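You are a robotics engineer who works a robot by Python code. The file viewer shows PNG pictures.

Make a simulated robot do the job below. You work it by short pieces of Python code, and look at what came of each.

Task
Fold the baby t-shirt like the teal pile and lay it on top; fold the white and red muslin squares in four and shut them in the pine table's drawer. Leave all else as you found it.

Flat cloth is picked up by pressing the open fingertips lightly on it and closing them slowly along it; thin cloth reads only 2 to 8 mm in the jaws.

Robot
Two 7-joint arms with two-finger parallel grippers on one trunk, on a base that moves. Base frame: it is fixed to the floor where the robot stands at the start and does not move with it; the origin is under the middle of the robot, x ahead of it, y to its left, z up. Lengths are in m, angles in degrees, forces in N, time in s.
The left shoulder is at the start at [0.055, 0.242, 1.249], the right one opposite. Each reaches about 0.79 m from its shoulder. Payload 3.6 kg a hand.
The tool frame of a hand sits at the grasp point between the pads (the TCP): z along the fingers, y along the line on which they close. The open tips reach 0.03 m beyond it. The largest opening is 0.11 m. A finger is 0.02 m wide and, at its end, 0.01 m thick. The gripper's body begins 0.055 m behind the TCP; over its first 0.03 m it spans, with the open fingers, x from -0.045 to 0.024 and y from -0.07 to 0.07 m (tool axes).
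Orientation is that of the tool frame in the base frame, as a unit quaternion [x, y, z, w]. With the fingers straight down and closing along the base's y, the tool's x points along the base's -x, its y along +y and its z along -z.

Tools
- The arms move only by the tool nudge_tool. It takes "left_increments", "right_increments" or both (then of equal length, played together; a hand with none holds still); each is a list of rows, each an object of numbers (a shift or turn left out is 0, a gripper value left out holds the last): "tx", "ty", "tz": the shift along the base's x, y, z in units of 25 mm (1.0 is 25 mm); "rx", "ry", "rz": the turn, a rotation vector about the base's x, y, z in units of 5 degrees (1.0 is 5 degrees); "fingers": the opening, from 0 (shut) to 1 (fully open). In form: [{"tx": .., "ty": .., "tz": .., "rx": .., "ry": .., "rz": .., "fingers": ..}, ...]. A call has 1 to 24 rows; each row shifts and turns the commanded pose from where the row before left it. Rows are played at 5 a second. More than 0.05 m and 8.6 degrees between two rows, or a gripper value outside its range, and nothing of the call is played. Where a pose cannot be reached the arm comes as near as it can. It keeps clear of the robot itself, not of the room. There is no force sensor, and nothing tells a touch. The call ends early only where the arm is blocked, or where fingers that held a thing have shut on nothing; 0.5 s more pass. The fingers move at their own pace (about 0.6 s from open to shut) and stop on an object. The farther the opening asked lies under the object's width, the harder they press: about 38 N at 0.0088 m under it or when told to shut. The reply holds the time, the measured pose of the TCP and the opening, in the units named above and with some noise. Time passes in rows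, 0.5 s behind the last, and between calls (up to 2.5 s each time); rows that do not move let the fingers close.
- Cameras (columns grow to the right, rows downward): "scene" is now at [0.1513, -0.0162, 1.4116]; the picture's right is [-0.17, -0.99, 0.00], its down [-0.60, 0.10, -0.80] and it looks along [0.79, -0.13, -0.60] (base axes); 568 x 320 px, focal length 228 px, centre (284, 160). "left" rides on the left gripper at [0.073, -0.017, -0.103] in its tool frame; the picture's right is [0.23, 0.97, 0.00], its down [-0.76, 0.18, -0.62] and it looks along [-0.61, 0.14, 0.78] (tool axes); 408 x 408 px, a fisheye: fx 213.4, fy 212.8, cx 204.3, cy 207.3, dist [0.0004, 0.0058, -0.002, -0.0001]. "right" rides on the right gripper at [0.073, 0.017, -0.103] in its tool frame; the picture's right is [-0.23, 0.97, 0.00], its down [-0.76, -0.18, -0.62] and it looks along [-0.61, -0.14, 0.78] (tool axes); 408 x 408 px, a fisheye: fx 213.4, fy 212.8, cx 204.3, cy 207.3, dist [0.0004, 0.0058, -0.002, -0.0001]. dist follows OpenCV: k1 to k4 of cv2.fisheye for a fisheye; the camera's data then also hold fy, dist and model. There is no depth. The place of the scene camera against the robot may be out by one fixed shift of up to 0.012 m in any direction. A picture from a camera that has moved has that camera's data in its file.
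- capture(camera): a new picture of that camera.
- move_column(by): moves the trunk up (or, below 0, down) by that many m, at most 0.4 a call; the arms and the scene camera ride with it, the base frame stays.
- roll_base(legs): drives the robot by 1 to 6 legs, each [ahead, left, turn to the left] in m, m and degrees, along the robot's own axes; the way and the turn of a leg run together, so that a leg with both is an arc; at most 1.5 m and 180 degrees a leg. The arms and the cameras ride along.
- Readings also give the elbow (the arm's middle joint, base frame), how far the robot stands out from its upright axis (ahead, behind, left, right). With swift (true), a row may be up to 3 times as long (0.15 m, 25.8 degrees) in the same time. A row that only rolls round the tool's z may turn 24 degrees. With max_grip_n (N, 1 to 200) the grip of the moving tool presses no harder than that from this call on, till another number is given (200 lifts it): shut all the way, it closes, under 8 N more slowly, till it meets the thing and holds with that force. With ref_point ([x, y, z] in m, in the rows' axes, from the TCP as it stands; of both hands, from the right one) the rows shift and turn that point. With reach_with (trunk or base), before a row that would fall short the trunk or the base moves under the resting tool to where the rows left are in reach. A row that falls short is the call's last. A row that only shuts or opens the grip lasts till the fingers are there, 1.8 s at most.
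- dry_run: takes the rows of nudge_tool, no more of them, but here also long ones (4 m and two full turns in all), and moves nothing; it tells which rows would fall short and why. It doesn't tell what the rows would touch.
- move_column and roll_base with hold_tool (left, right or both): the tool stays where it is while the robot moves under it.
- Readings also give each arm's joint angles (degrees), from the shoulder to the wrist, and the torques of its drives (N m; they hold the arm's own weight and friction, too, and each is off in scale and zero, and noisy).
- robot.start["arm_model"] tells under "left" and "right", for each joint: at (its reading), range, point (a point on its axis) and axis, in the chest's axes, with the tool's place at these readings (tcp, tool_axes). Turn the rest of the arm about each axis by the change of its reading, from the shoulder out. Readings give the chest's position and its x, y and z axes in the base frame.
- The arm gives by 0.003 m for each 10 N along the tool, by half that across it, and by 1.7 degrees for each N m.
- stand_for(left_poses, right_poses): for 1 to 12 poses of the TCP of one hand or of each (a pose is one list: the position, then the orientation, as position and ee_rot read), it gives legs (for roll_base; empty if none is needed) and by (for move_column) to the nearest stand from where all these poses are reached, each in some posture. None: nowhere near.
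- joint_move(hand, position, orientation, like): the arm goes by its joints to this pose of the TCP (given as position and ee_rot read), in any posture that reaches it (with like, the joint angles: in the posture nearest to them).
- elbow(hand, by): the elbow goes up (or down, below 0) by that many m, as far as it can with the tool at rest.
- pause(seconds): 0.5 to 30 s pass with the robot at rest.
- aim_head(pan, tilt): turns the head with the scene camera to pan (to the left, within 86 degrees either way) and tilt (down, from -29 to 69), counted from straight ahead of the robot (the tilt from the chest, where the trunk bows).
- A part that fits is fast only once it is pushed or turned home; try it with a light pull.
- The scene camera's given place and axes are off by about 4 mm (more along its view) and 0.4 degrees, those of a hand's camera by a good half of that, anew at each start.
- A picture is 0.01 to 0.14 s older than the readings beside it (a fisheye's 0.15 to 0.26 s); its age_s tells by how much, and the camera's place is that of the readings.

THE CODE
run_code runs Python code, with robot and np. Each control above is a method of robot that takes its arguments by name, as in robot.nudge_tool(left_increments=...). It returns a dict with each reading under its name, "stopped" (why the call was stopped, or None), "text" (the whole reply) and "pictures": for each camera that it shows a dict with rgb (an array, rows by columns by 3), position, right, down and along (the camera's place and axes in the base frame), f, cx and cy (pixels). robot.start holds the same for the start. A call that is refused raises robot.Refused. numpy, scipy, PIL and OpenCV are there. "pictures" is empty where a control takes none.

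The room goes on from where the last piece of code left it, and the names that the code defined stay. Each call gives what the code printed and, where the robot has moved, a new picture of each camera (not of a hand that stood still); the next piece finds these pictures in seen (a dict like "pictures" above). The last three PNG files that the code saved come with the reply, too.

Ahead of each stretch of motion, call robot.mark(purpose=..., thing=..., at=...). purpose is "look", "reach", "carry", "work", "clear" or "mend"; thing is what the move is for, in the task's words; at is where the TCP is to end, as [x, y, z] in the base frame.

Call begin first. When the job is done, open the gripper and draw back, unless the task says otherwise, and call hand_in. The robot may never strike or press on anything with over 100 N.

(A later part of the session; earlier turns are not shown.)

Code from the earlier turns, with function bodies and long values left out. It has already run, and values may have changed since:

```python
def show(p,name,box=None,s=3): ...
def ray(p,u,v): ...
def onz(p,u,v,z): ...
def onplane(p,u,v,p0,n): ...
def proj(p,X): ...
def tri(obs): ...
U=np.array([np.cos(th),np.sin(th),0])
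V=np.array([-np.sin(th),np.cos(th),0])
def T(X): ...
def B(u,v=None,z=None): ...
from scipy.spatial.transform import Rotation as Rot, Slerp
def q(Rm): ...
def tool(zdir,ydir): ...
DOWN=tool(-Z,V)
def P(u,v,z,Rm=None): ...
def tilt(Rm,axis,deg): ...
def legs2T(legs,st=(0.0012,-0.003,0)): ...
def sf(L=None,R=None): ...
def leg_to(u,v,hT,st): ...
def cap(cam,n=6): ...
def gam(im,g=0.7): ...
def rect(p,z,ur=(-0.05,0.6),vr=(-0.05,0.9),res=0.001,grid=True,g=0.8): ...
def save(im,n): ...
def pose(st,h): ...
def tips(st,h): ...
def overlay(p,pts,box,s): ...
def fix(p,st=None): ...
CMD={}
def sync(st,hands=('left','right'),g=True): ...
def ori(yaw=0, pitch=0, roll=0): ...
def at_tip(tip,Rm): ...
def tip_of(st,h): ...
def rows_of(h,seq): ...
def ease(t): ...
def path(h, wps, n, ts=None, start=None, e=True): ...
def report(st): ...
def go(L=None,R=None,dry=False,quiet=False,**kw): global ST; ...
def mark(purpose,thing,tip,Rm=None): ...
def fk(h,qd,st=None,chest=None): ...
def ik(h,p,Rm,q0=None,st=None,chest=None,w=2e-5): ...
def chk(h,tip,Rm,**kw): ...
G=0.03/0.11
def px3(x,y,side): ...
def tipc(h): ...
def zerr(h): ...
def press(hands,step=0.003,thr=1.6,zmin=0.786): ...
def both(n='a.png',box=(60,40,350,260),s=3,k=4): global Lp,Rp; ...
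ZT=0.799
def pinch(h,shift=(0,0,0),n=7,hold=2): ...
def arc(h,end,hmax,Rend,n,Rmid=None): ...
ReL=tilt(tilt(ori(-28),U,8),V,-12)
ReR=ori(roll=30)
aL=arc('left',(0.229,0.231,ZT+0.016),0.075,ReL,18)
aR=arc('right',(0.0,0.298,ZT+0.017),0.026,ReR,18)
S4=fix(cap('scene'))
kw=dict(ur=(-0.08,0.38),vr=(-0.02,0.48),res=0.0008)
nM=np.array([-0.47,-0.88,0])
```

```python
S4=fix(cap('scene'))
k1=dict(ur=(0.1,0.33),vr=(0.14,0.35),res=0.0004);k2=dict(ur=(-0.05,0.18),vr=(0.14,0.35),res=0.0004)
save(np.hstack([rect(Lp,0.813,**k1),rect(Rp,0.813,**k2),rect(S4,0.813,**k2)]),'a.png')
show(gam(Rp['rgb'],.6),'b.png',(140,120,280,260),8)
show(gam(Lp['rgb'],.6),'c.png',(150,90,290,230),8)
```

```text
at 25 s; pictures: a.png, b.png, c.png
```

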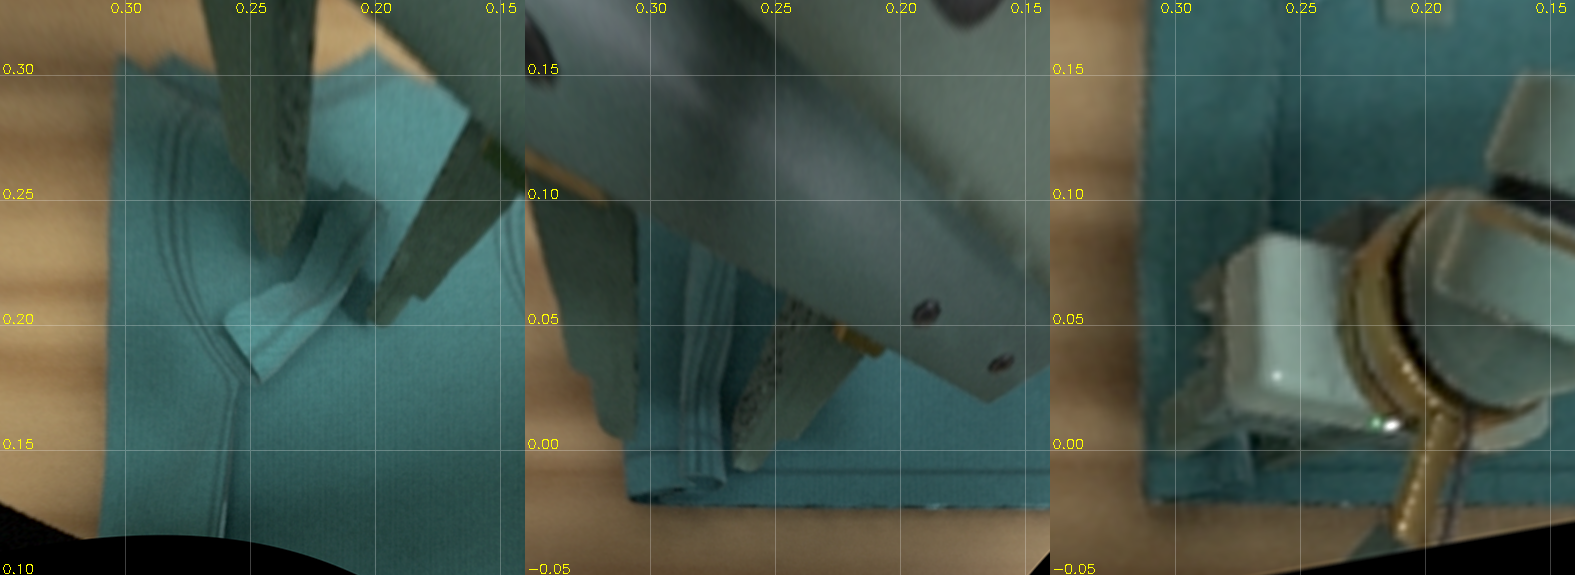

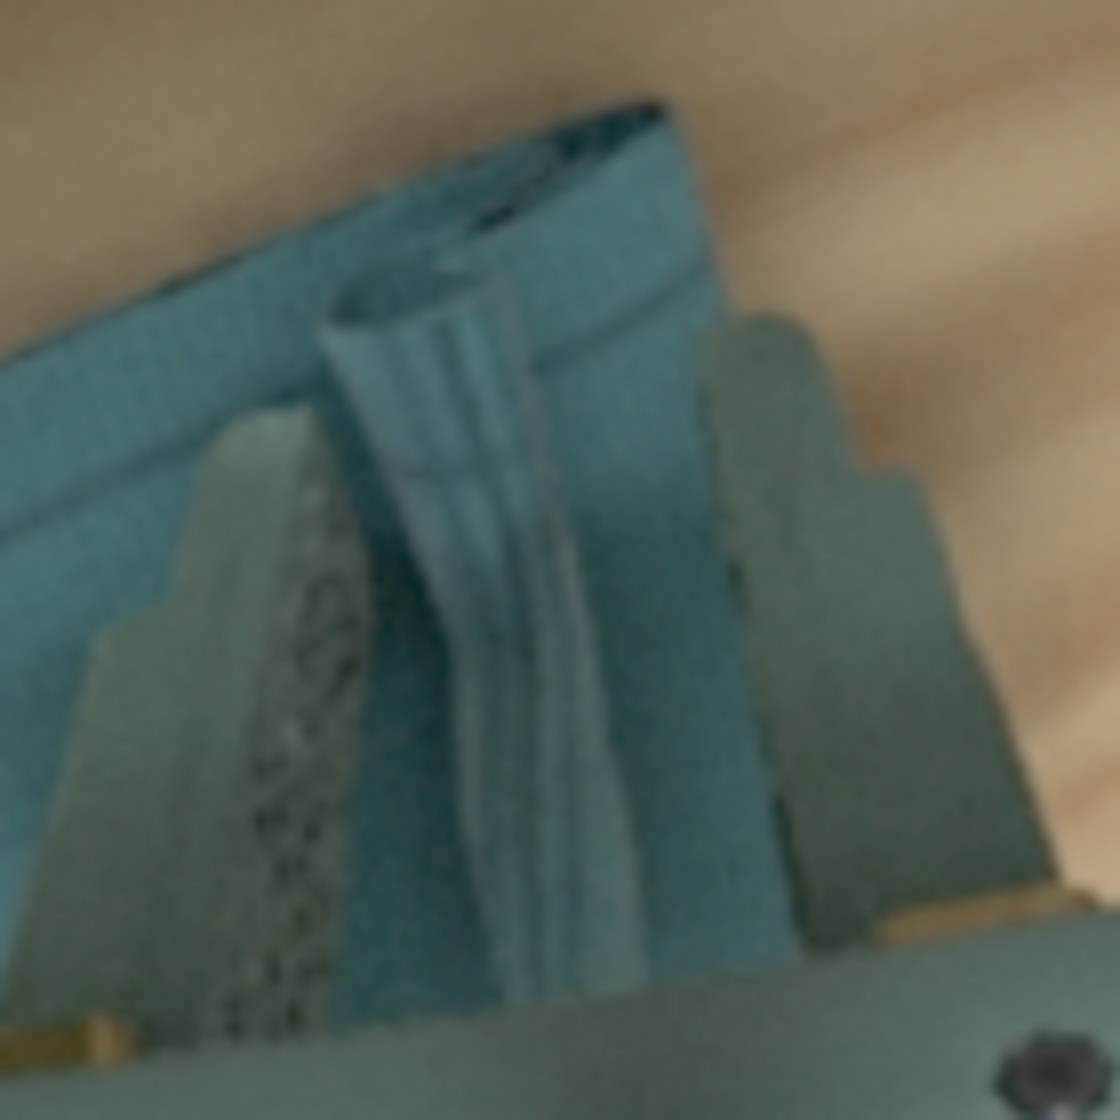

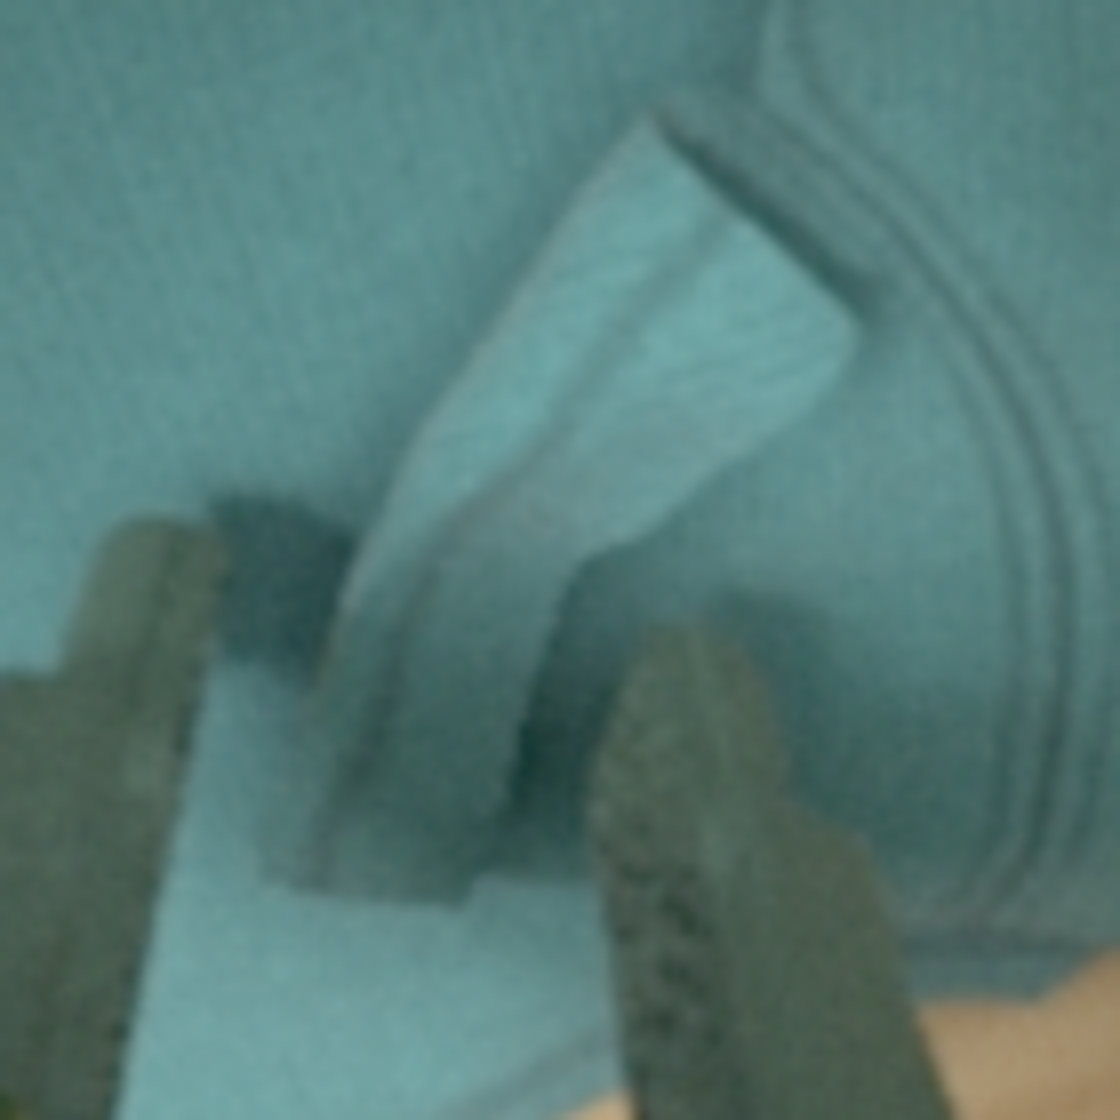

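```python
RbL=ori(-31,12); RbR=ori(roll=-3)
nM=np.array([-0.515,-0.857,0])
pL=np.array([0.217,0.219,0.8095]); pR=np.array([0.004,0.278,0.8115])
sL=path('left',[(pL,RbL,None),(pL+0.03*nM,RbL,None),(pL+0.055*nM+[0,0,.001],RbL,None)],13,ts=[.4,.72,1])
sR=path('right',[(pR,RbR,None),(pR+[0,-0.025,0],RbR,None),(pR+[0,-0.045,0.001],RbR,None)],13,ts=[.4,.72,1])
go(sL,sR,dry=True)
mark("work","the baby t-shirt's left side",pL+0.055*nM,RbL)
go(sL,sR)
both(box=(20,20,390,260),s=2)
save(np.hstack([rect(Lp,0.807,**k1),rect(Rp,0.807,**k2)]),'b.png')
```

```text
dry: every row is in reach | max step [(12, np.float64(3.4)), (10, np.float64(7.8))]
left tip [0.1888 0.1714 0.8112] err [ 0.295  -0.5209  0.7556] ang 0.3 gap 0.0352 elbow [0.0417 0.4402 1.1372]
    q [75.8, -4.2, -105.8, 63.2, -130.5, 70.9, -154.5] tau [15.48, -0.88, 5.39, 1.04, -0.07, -0.18, -0.01]
right tip [0.0039 0.2326 0.813 ] err [-0.1356 -0.2608  0.5411] ang 0.3 gap 0.0323 elbow [ 0.0493 -0.0183  1.146 ]
    q [78.6, 9.5, -115.2, 106.6, -139.9, 86.2, -99.5] tau [11.42, -0.44, 6.51, 1.72, 0.18, 0.04, -0.22]
t 27.8 chest [-0.2653  0.2487  1.2502] stopped: None
at 28 s; pictures: scene, right, left, a.png, b.png
```

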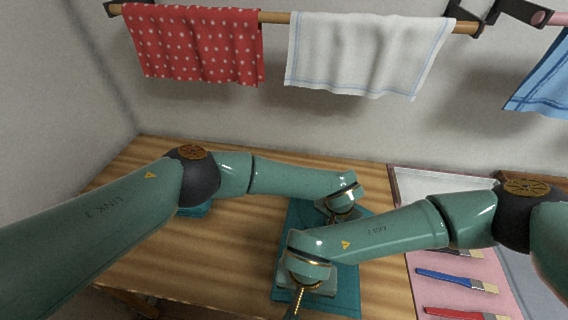

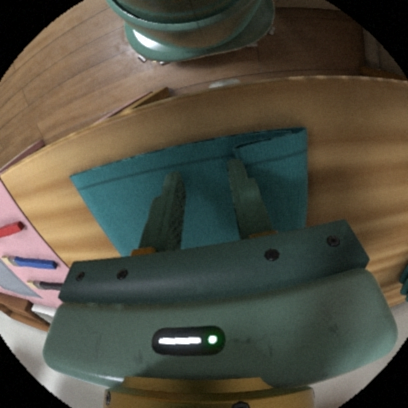

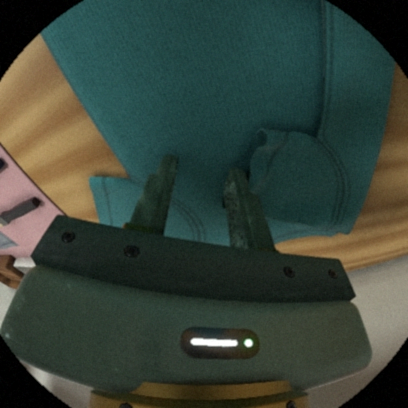

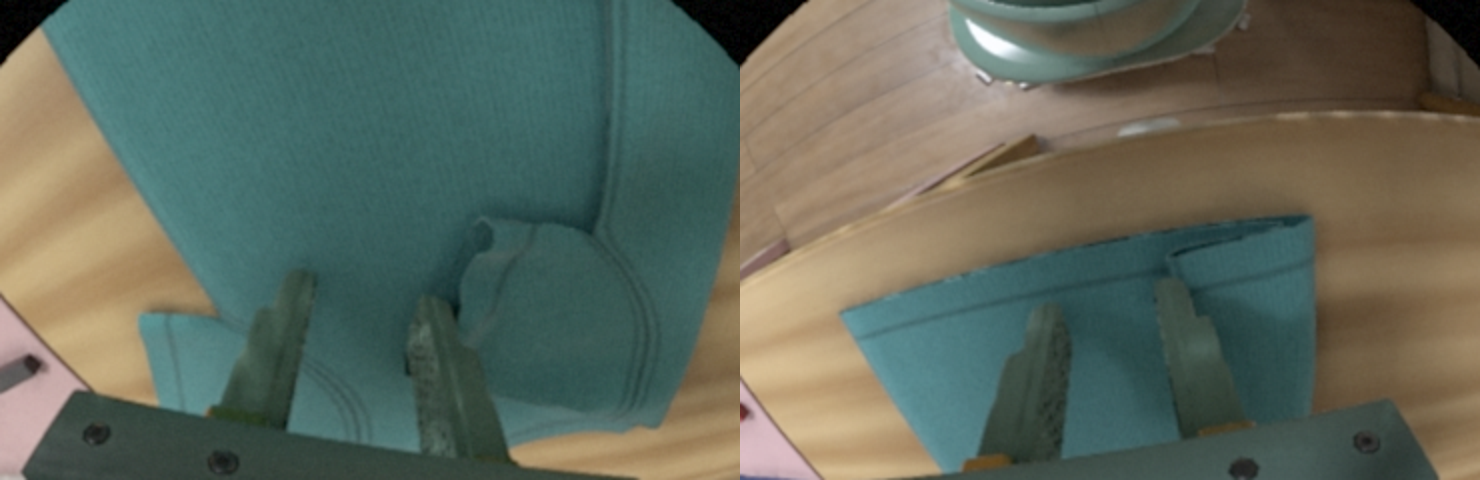

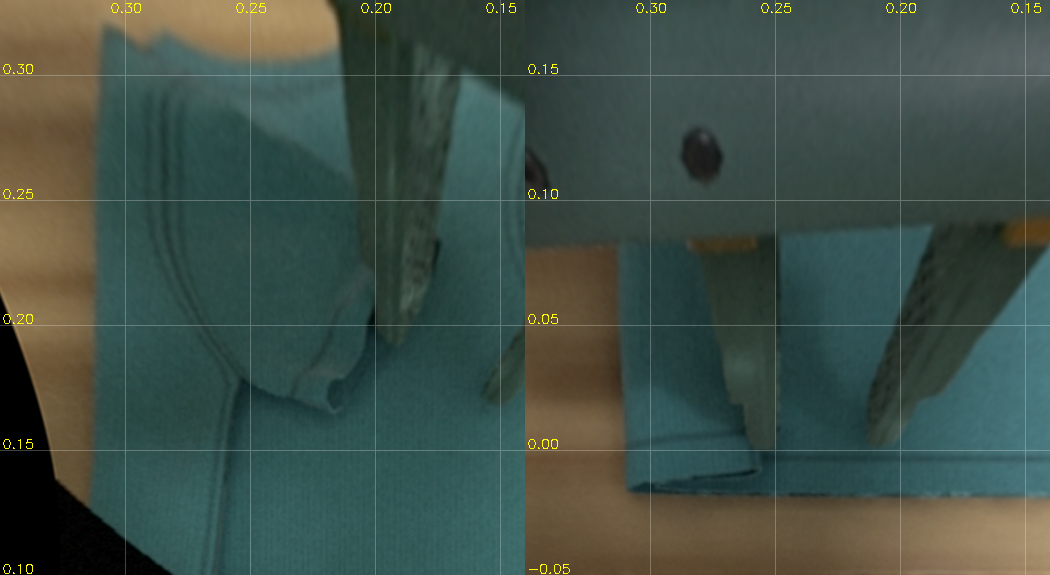

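```python
sL=path('left',[((0.185,0.185,0.85),ori(-20,8),None),((0.15,0.25,0.87),ori(-8,3),G),((0.04,0.22,0.86),DOWN,G),((-0.004,0.126,0.82),DOWN,G)],20,ts=[.15,.42,.72,1])
sR=path('right',[((0.004,0.20,0.85),DOWN,None),((0.03,0.03,0.88),ori(-8),G),((0.16,0.02,0.865),ori(-24),G),((0.217,0.060,0.82),ori(-32),G)],20,ts=[.15,.47,.75,1])
print(np.round([np.linalg.norm((a[0]-b[0])[:2]) for a,b in zip(sL,sR)],2))
go(sL,sR,dry=True)
```

```text
[0.19 0.19 0.18 0.18 0.17 0.18 0.2  0.23 0.24 0.24 0.22 0.21 0.22 0.23 0.24 0.24 0.23 0.23 0.23 0.23]
dry: every row is in reach | max step [(29, np.float64(3.6)), (43, np.float64(3.8))]
at 28 s; pictures: scene
```

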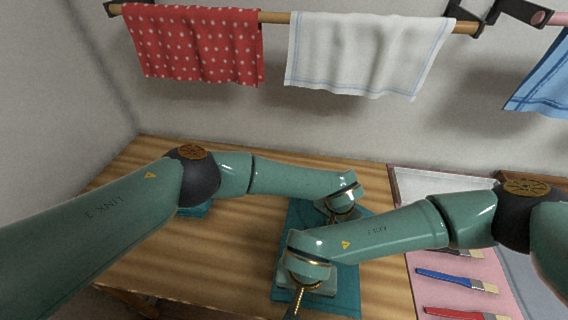

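```python
mark("reach","the baby t-shirt's right sleeve and hem corner",(0.217,0.06,ZT),ori(-32))
go(sL,sR)
both(box=(20,20,390,260),s=2)
save(np.hstack([rect(Rp,0.802,ur=(0.1,0.35),vr=(-0.02,0.33),res=.0004),rect(Lp,0.802,ur=(-0.08,0.17),vr=(0.03,0.35),res=.0004)]),'b.png')
```

```text
left tip [-0.0043  0.1253  0.8203] err [-0.1526 -0.5226  0.3   ] ang 0.3 gap 0.0294 elbow [0.0242 0.4042 1.1159]
    q [71.0, -10.9, -106.5, 84.2, -140.5, 91.7, -106.0] tau [11.89, -2.91, 6.07, 1.97, -0.02, -0.1, 0.02]
right tip [0.2165 0.059  0.82  ] err [-0.3302 -1.1389  0.    ] ang 0.4 gap 0.0294 elbow [ 0.0307 -0.1194  1.1729]
    q [82.0, 28.9, -108.3, 75.6, -116.8, 74.5, -118.9] tau [15.9, 1.23, 6.55, 0.05, 0.03, 0.04, -0.13]
t 32.3 chest [-0.2654  0.2484  1.2508] stopped: None
at 32 s; pictures: scene, right, left, a.png, b.png
```

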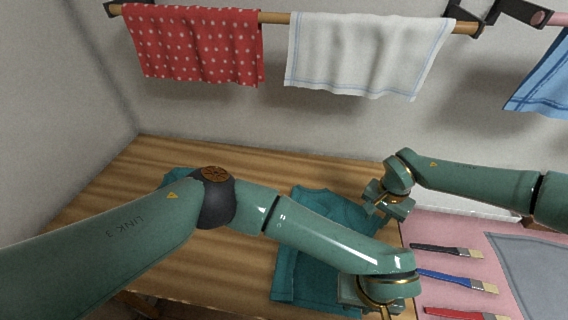

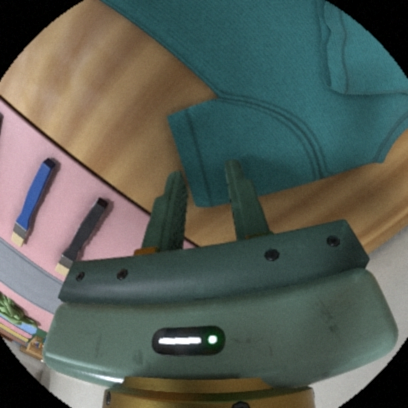

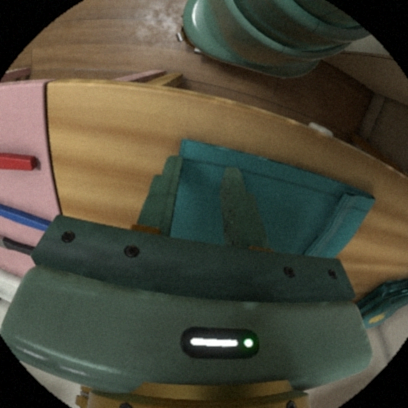

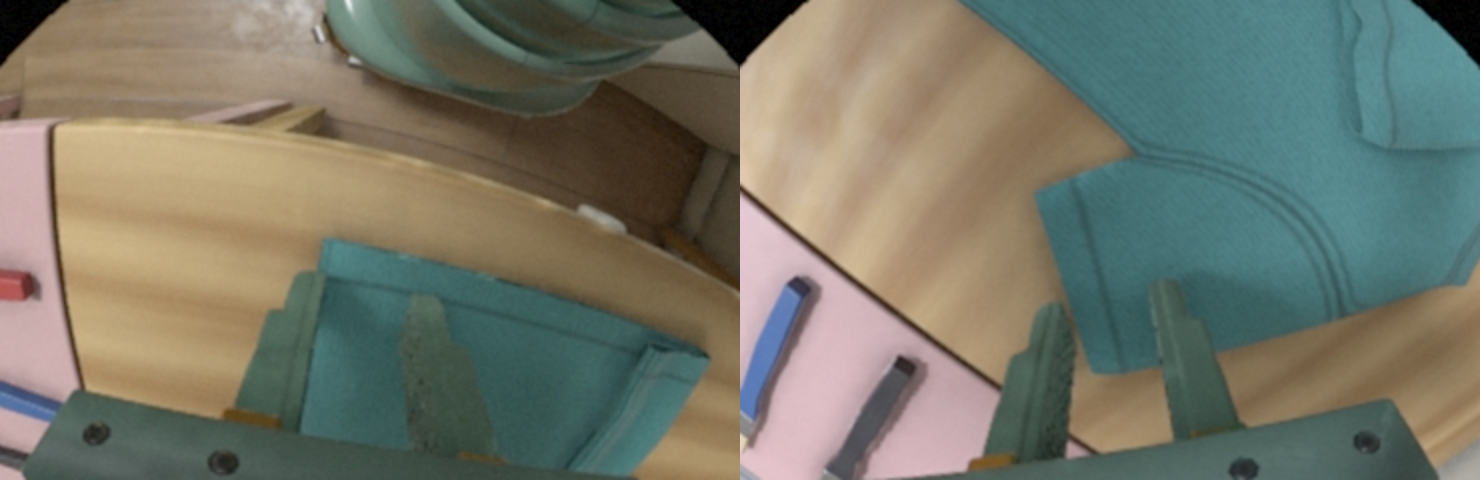

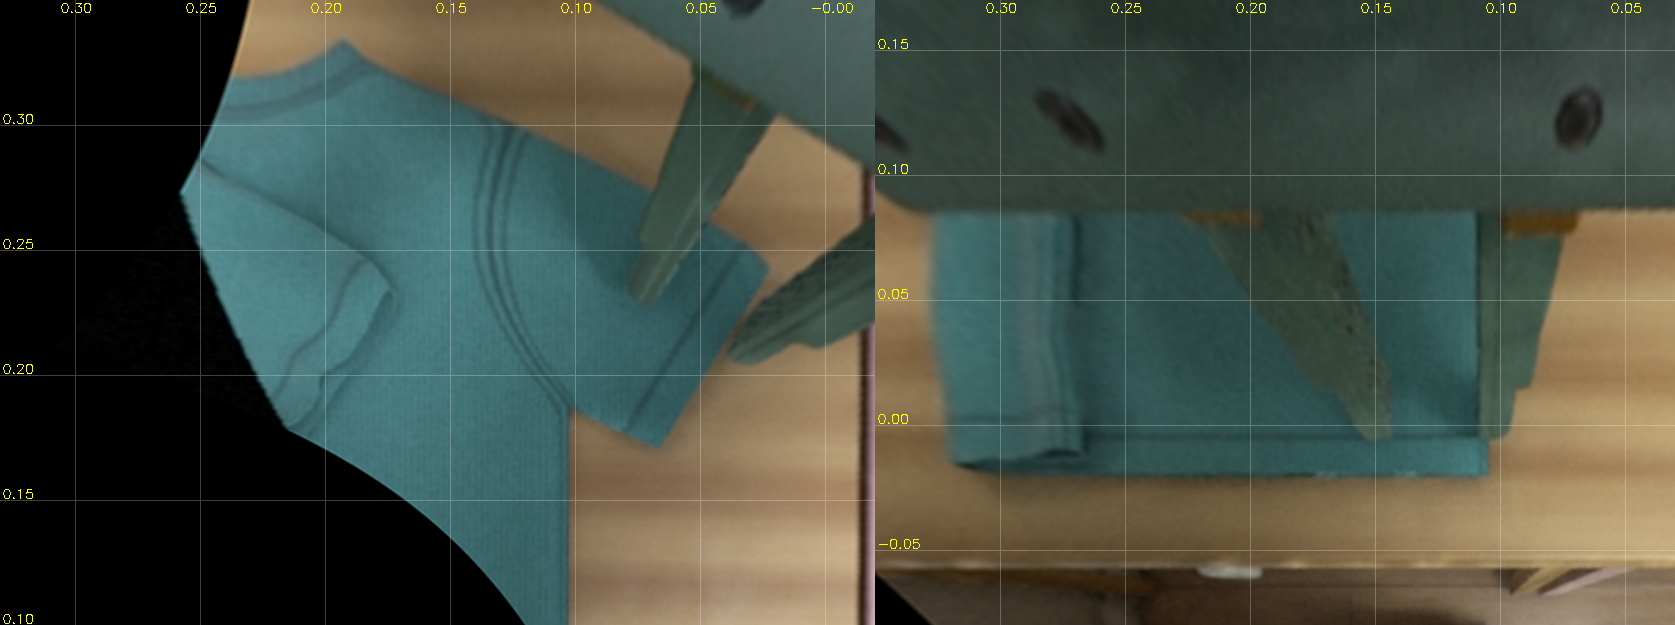

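```python
go(path('left',[((-0.007,0.1225,0.7965),None,None)],4),path('right',[((0.217,0.0565,0.7965),None,None)],4),quiet=True)
print(zerr('left'),zerr('right'))
hs=[h for h in ('left','right') if zerr(h)<1.8]
if hs: press(hs,step=0.002,thr=1.8,zmin=0.79)
both('b.png')
nR=np.array([-0.53,-0.848,0])
go(pinch('left',(0,0.012,0)),pinch('right',-0.012*nR))
both()
S4=fix(cap('scene'))
kw=dict(ur=(-0.08,0.38),vr=(-0.02,0.38),res=0.0007)
save(np.hstack([rect(Lp,0.803,**kw),rect(Rp,0.803,**kw),rect(S4,0.803,**kw)]),'c.png')
```

```text
3.4999999999999476 3.4999999999999476
left tip [-0.0076  0.132   0.8002] err [-0.5412 -2.3318  3.7   ] ang 0.3 gap 0.0048 elbow [0.0188 0.4093 1.103 ]
    q [68.3, -9.9, -107.5, 83.4, -142.6, 90.3, -106.0] tau [10.02, -1.11, 3.11, 1.23, 0.11, 0.33, 0.0]
right tip [0.2234 0.0655 0.7999] err [-0.035  -0.9739  3.4   ] ang 0.5 gap 0.0048 elbow [ 0.0345 -0.1025  1.159 ]
    q [79.5, 25.5, -108.3, 69.9, -116.6, 72.8, -119.6] tau [12.54, 0.3, 4.5, 0.0, 0.12, -0.32, -0.2]
t 35.2 chest [-0.2665  0.2484  1.2505] stopped: None
at 38 s; pictures: scene, right, left, b.png, a.png, c.png
```

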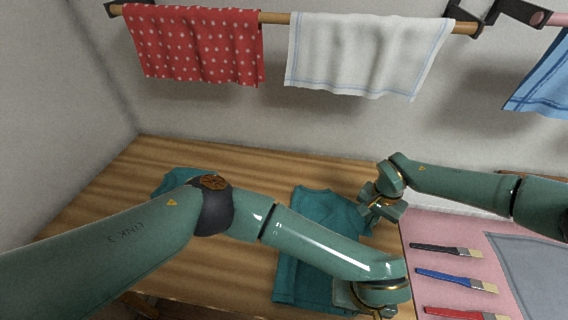

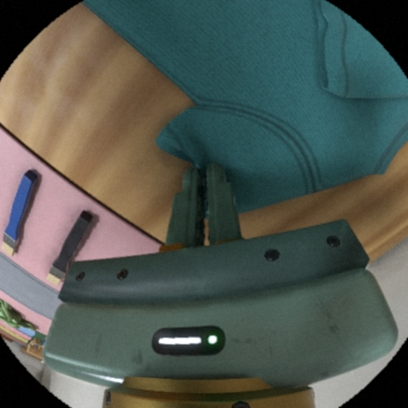

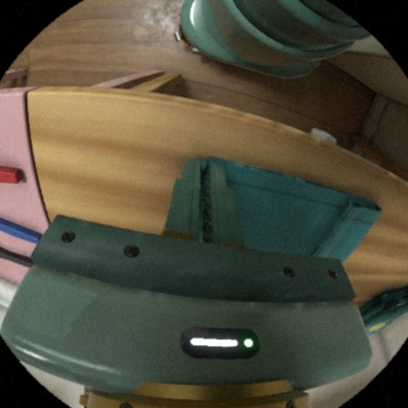

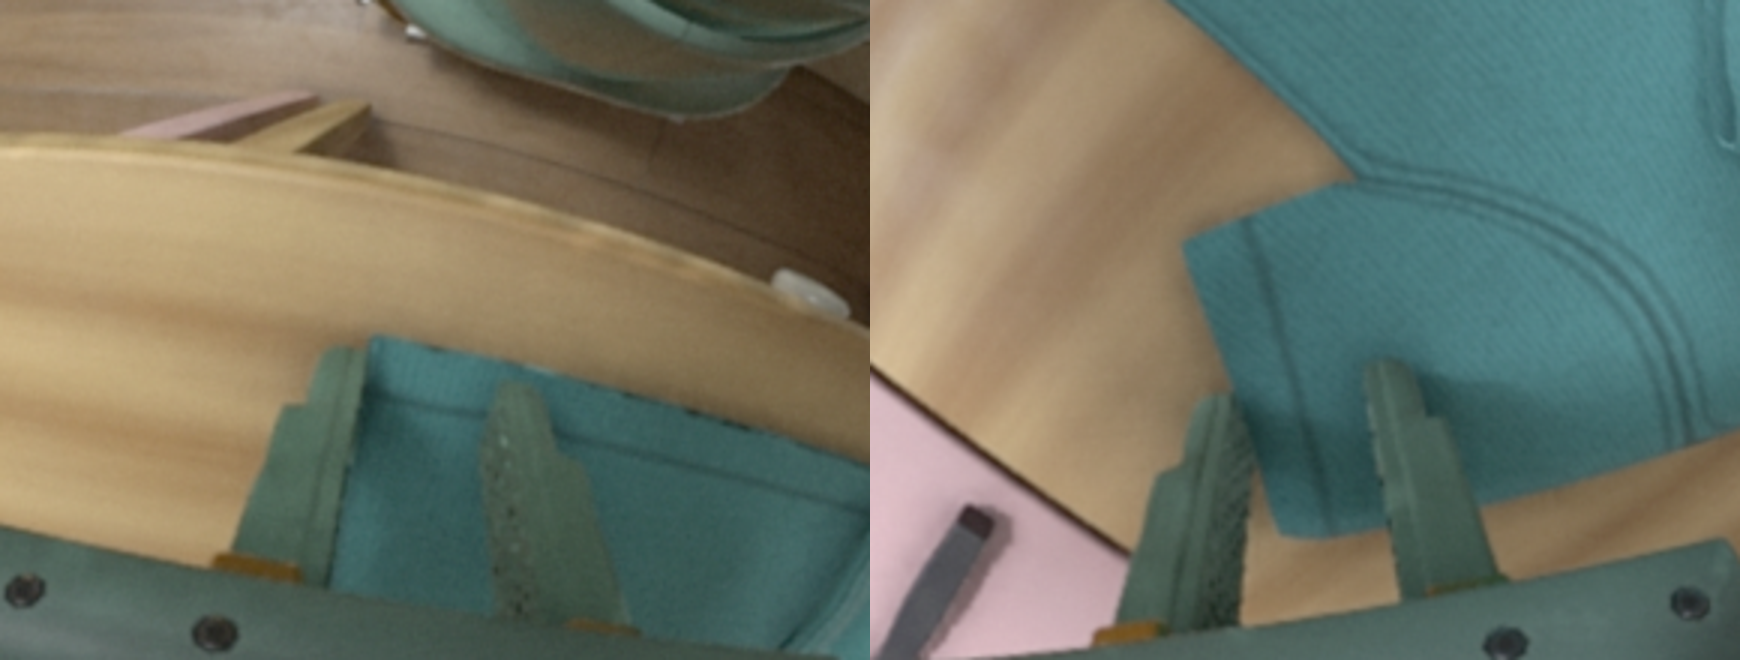

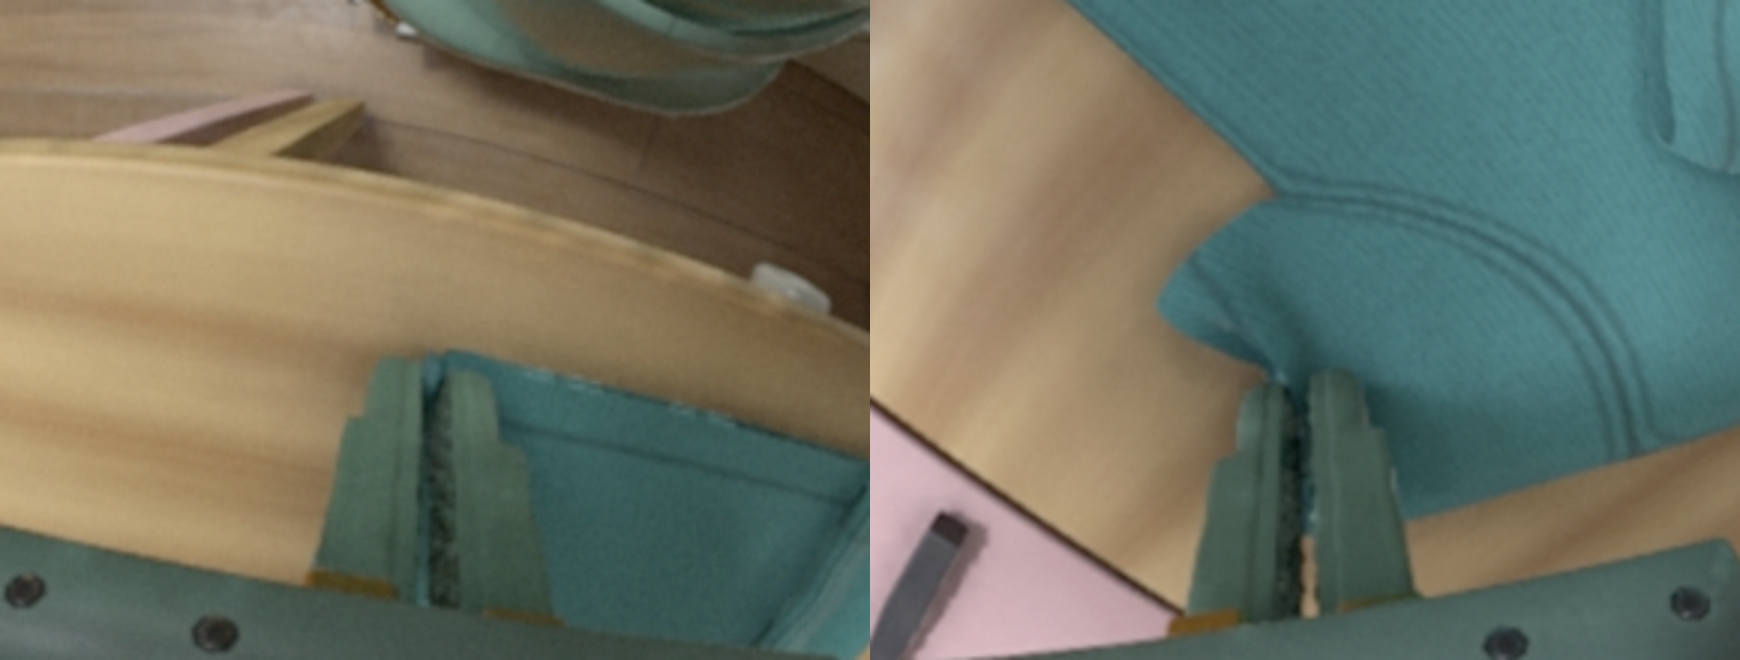

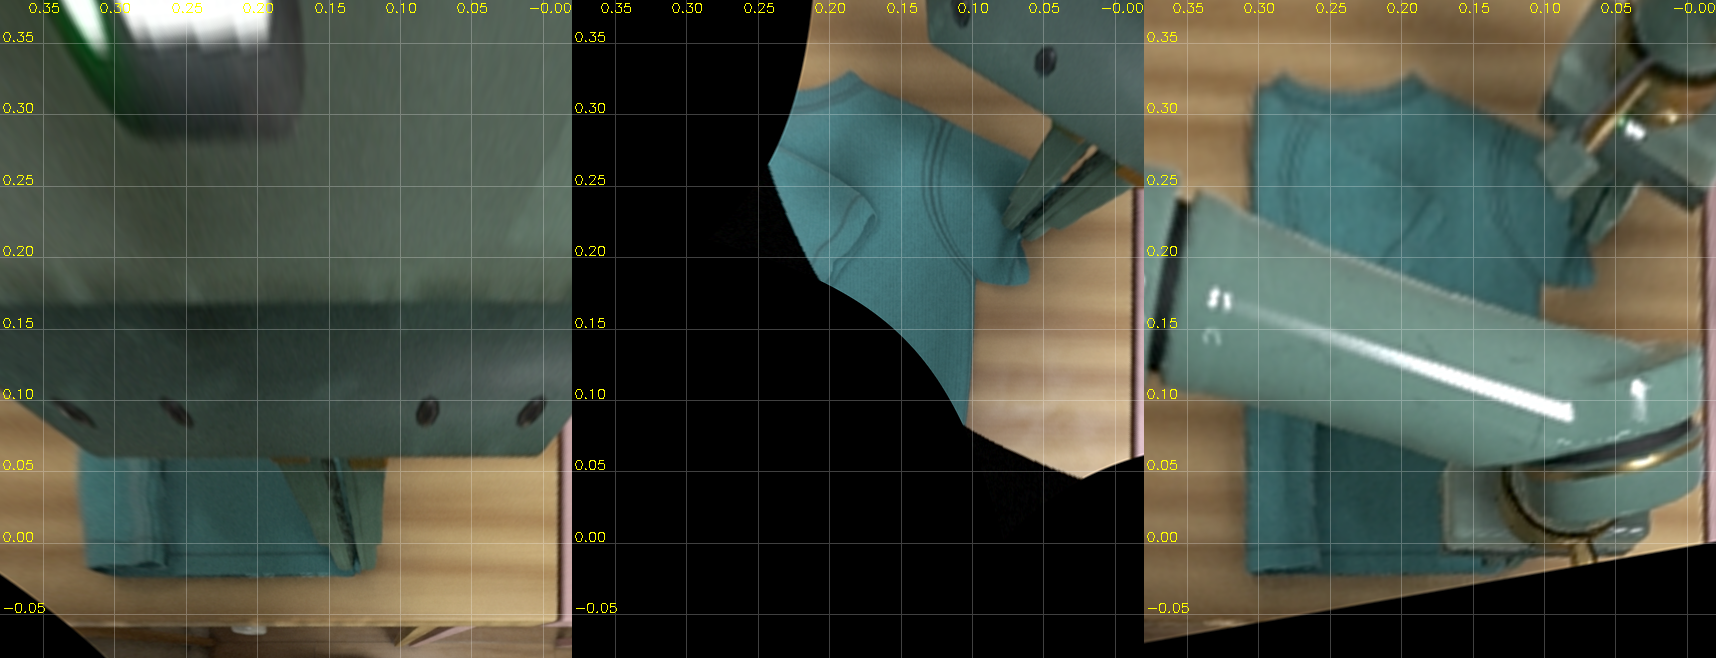

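```python
ReR=ori(31,12); ReL=ori(roll=0)
aR=arc('right',(0.222,0.2385,0.8165),0.075,ReR,18); aL=arc('left',(-0.007,0.173,0.8125),0.028,ReL,18)
go(aL,aR,dry=True)
mark("work","the baby t-shirt's right side",(0.222,0.2385,0.8165),ReR)
go(aL,aR)
both(box=(20,20,390,260),s=2)
S4=fix(cap('scene'))
save(np.hstack([rect(Lp,0.806,**kw),rect(Rp,0.806,**kw),rect(S4,0.806,**kw)]),'c.png')
```

```text
dry: every row is in reach | max step [(5, np.float64(0.0)), (17, np.float64(5.1))]
left tip [-0.0073  0.1731  0.8128] err [-0.2692  0.117   0.3   ] ang 0.1 gap 0.0048 elbow [0.0318 0.4495 1.111 ]
    q [70.8, -2.5, -107.6, 94.2, -143.8, 91.8, -103.7] tau [11.53, -1.94, 5.76, 2.46, 0.02, -0.1, 0.04]
right tip [0.2225 0.2376 0.8167] err [ 0.4266 -0.8548  0.1556] ang 0.2 gap 0.0045 elbow [ 0.0567 -0.0087  1.168 ]
    q [82.8, 7.7, -113.6, 71.1, -120.4, 61.9, -155.6] tau [16.07, -0.03, 6.56, -0.42, -0.13, -0.11, -0.19]
t 41.9 chest [-0.2652  0.2485  1.2505] stopped: None
at 44 s; pictures: scene, right, left, a.png, c.png
```

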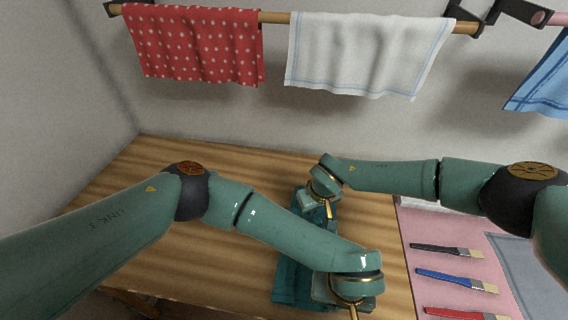

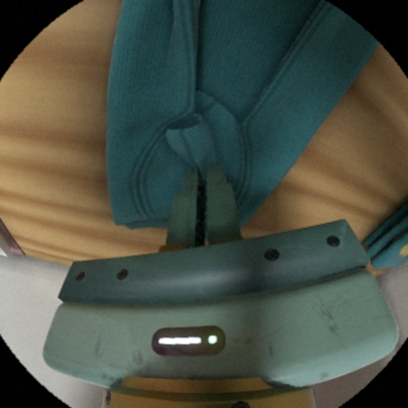

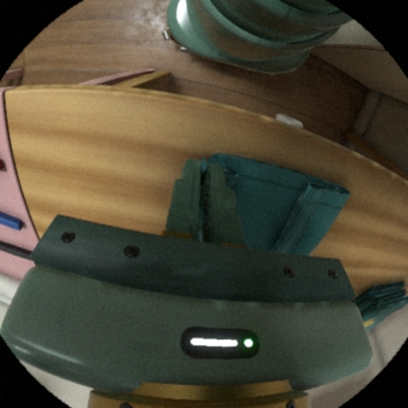

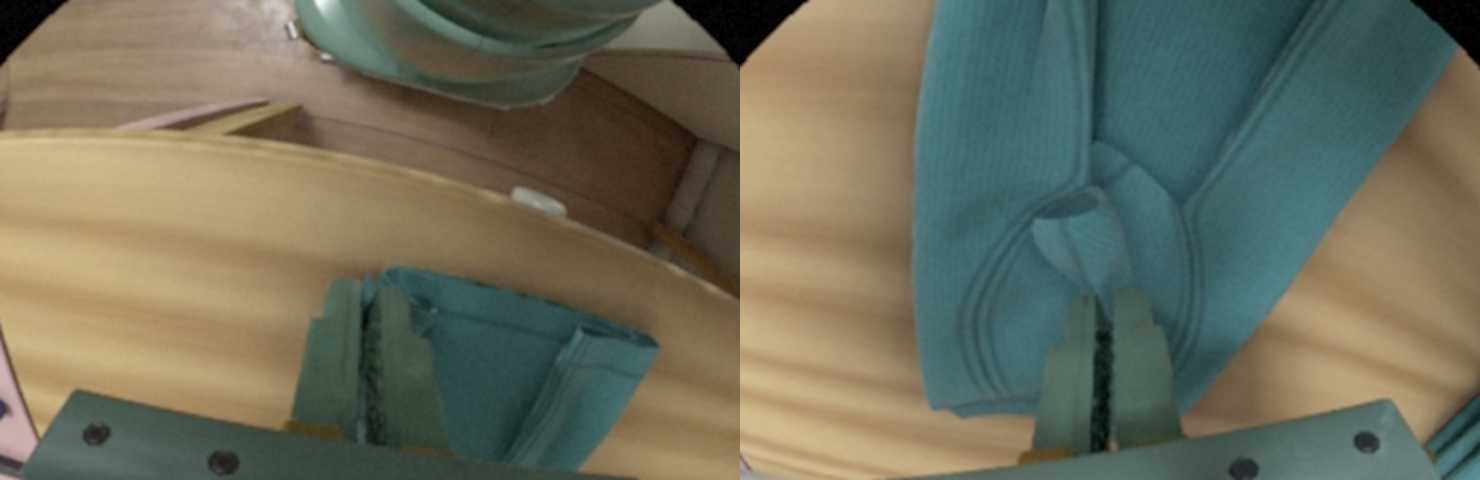

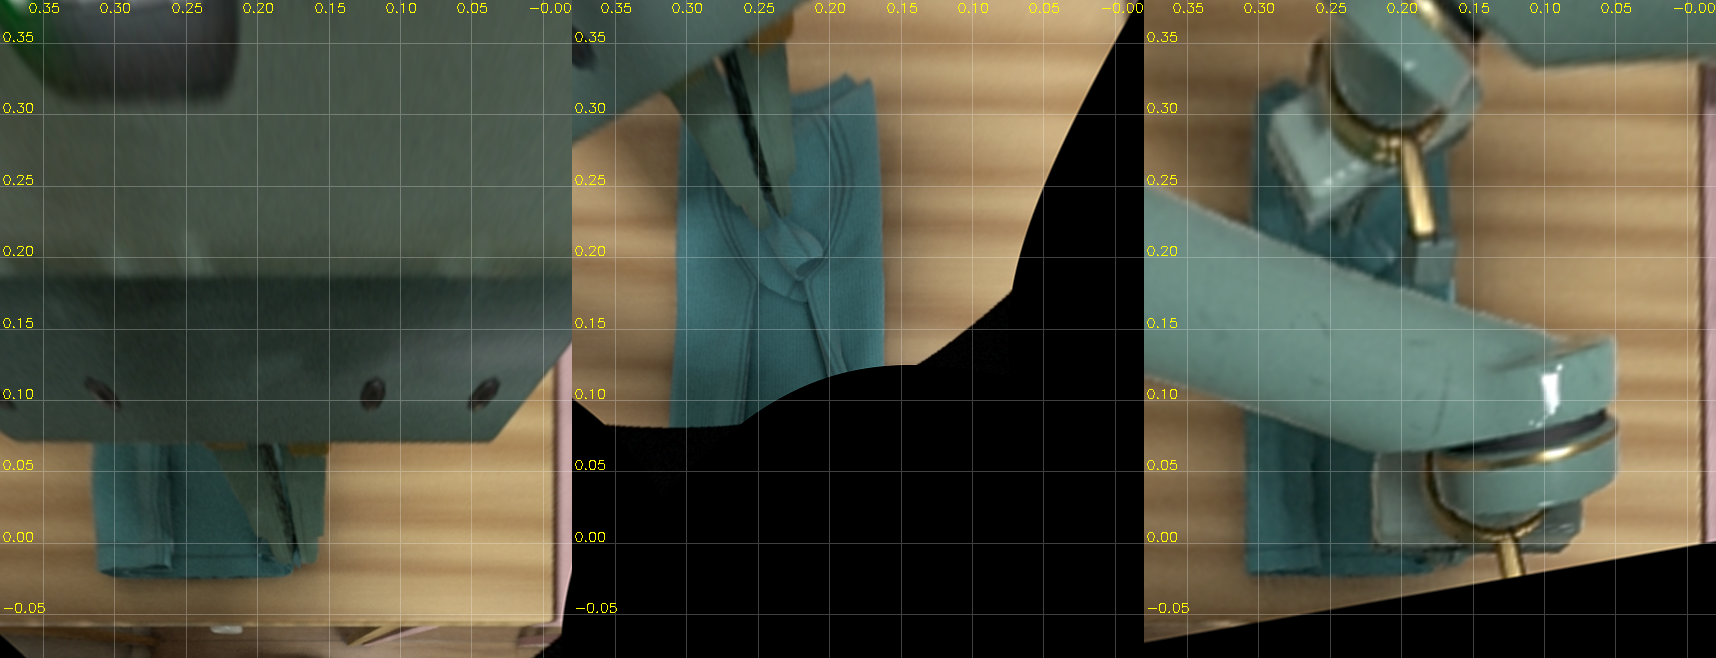

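```python
Lp=cap('left',8)
show(gam(Lp['rgb'],.55),'b.png',(170,130,290,230),11)
```

```text
at 44 s; pictures: b.png
```

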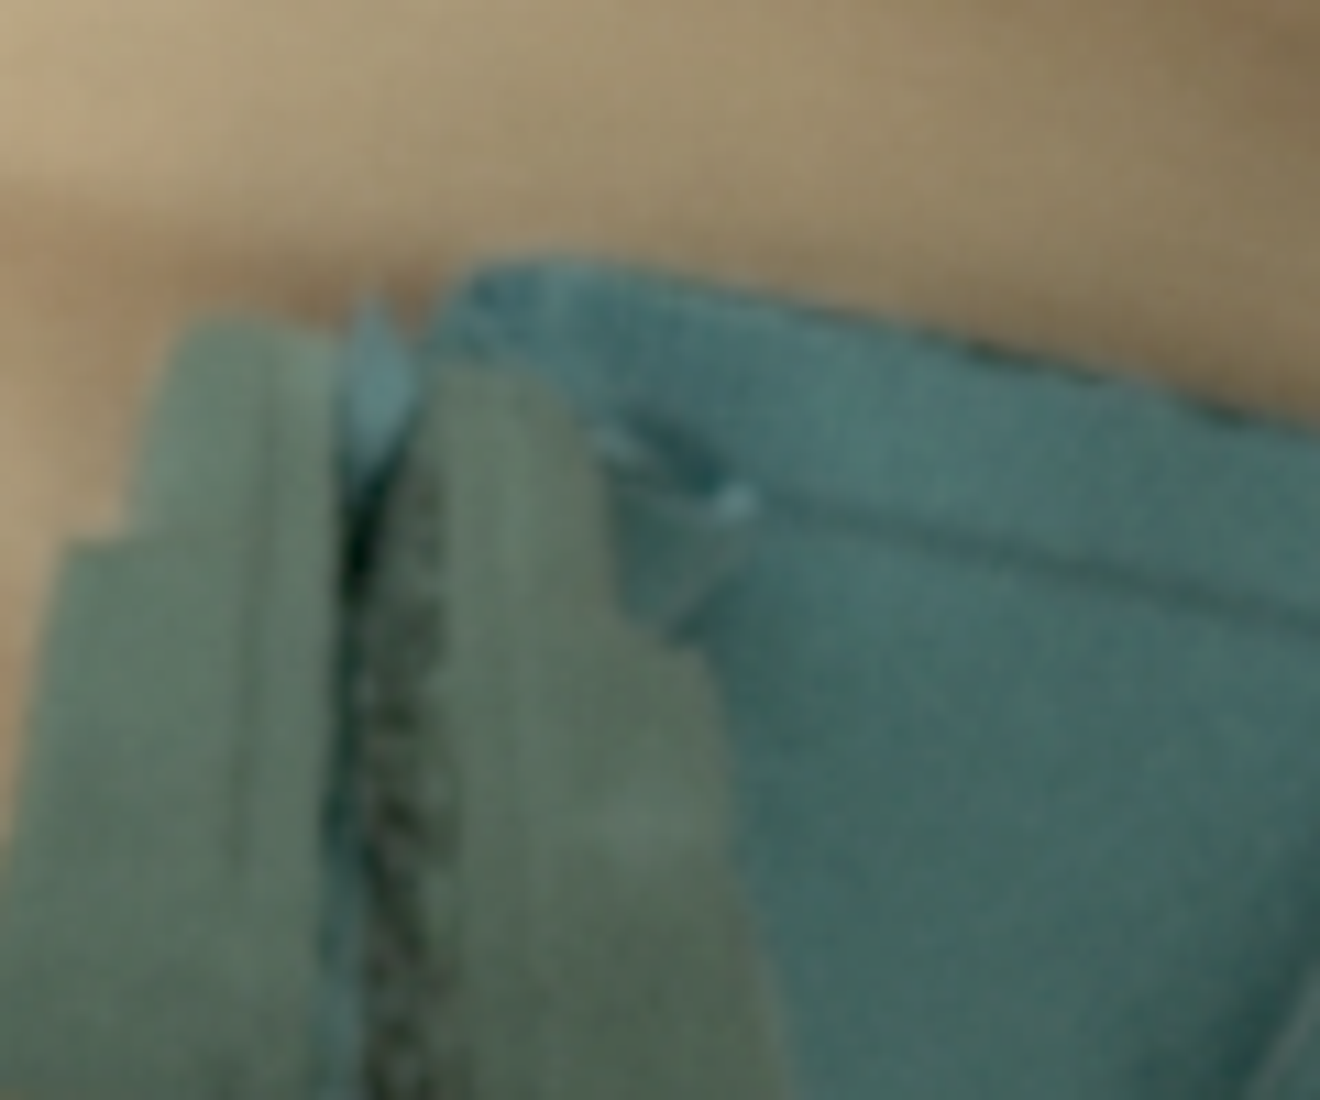

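```python
mark("mend","the baby t-shirt's right hem corner",(-0.007,0.176,0.816),ori(roll=-35))
go(path('left',[((-0.007,0.160,0.836),ori(roll=-24),None),((-0.007,0.176,0.816),ori(roll=-35),None)],11,ts=[.55,1]))
Lp=cap('left',6)
show(gam(Lp['rgb'],.55),'b.png',(130,90,350,250),6)
save(rect(Lp,0.804,ur=(-0.06,0.1),vr=(0.1,0.35),res=0.0003),'c.png')
```

```text
left tip [-0.0073  0.1766  0.8169] err [-0.2866  0.6606  0.8254] ang 0.2 gap 0.0045 elbow [-0.0202  0.5863  1.0539]
    q [55.6, 23.1, -97.4, 109.7, -149.1, 55.4, -101.9] tau [10.44, -1.16, 5.02, 3.59, 0.07, -0.48, -0.04]
right tip [0.2225 0.2375 0.8171] err [ 0.445  -0.9531  0.5556] ang 0.1 gap 0.0045 elbow [ 0.0568 -0.0087  1.169 ]
    q [82.8, 7.8, -113.5, 71.1, -120.4, 61.9, -155.6] tau [15.88, -0.66, 6.48, -0.66, 0.06, -0.06, -0.17]
t 46.2 chest [-0.2654  0.2486  1.2506] stopped: None
at 46 s; pictures: scene, left, b.png, c.png
```

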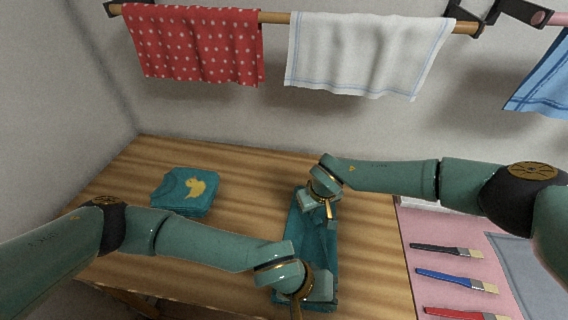

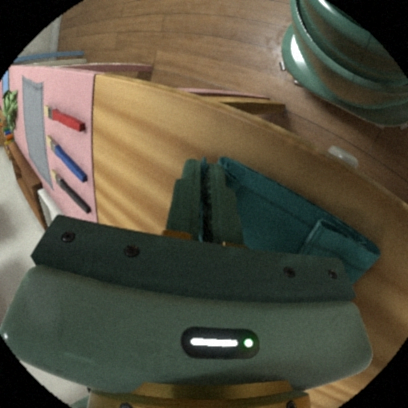

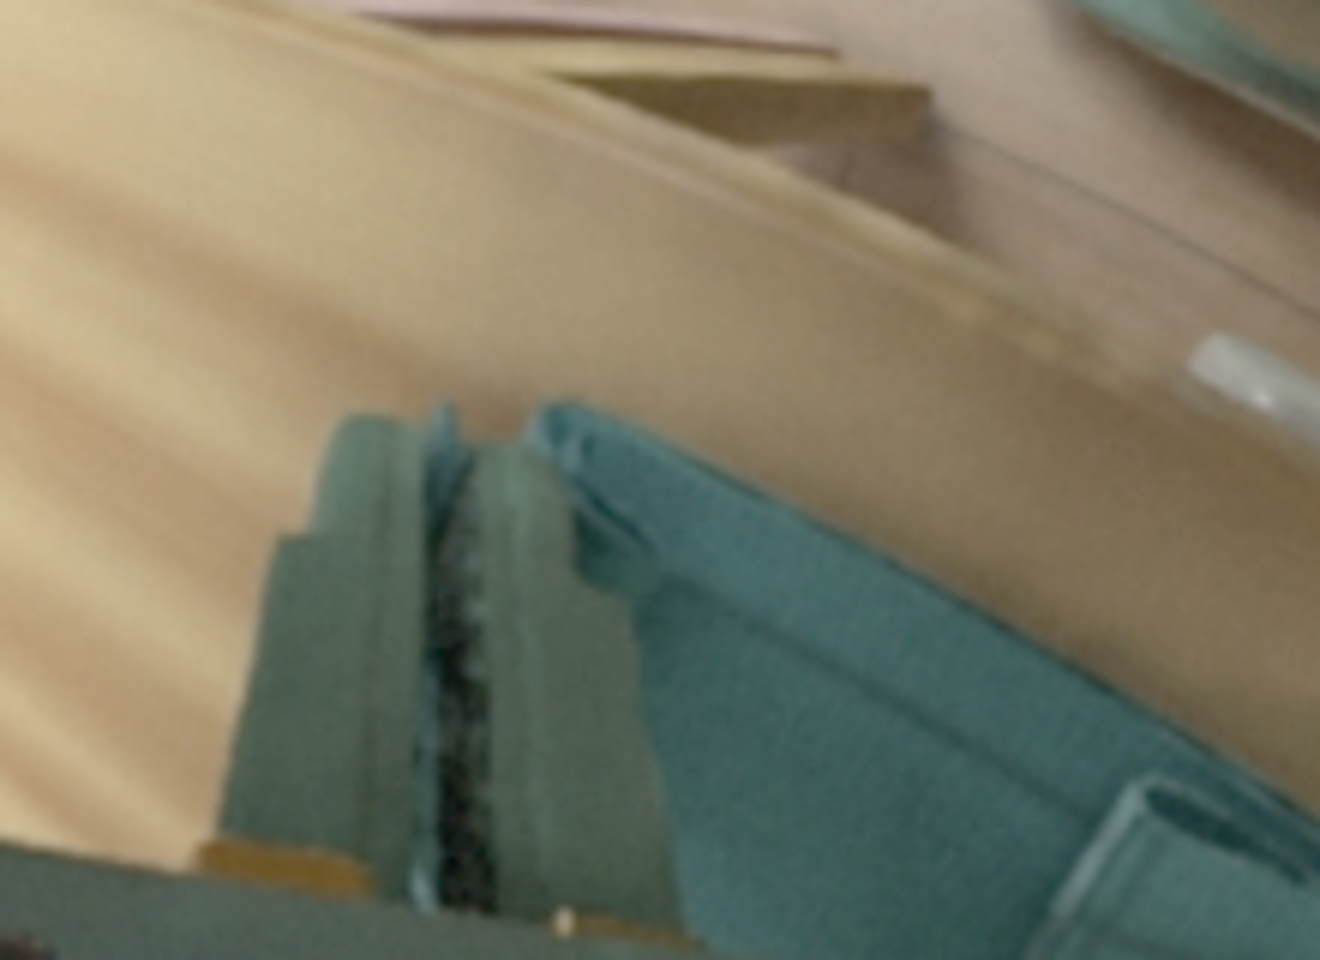

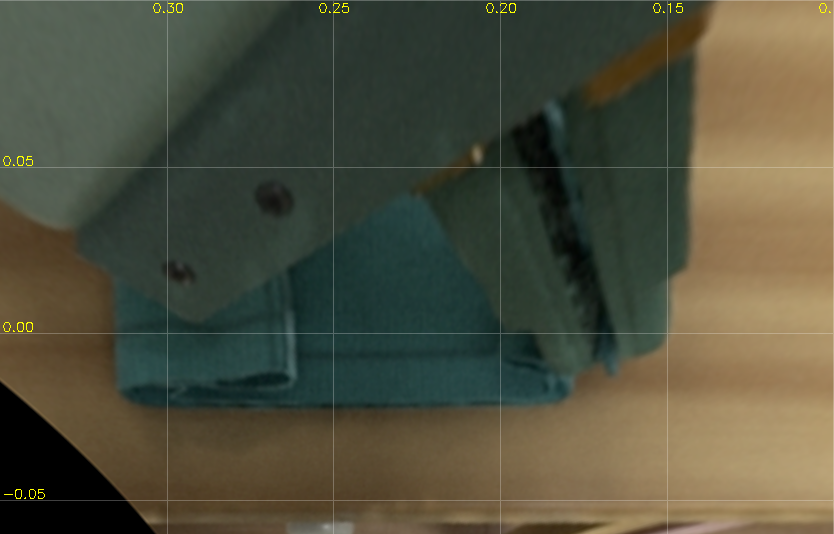

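```python
go(path('left',[((-0.007,0.150,0.818),None,None),((-0.007,0.137,0.815),None,None)],6))
Lp=cap('left',6)
show(gam(Lp['rgb'],.55),'b.png',(130,90,350,250),6)
S4=fix(cap('scene'))
save(rect(S4,0.804,**kw),'c.png')
```

```text
left tip [-0.0073  0.137   0.8154] err [-0.2879 -0.0167  0.4254] ang 0.1 gap 0.0045 elbow [-0.0152  0.5487  1.0448]
    q [54.7, 15.9, -96.4, 104.1, -150.1, 57.5, -101.6] tau [10.2, -1.84, 5.19, 4.3, 0.0, -0.46, 0.05]
right tip [0.2224 0.2376 0.817 ] err [ 0.3283 -0.8732  0.4556] ang 0.1 gap 0.0045 elbow [ 0.0568 -0.0087  1.169 ]
    q [82.8, 7.8, -113.5, 71.1, -120.4, 61.9, -155.6] tau [16.0, -0.6, 6.28, -0.51, -0.09, -0.12, -0.19]
t 47.7 chest [-0.2652  0.2485  1.2506] stopped: None
at 48 s; pictures: scene, left, b.png, c.png
```

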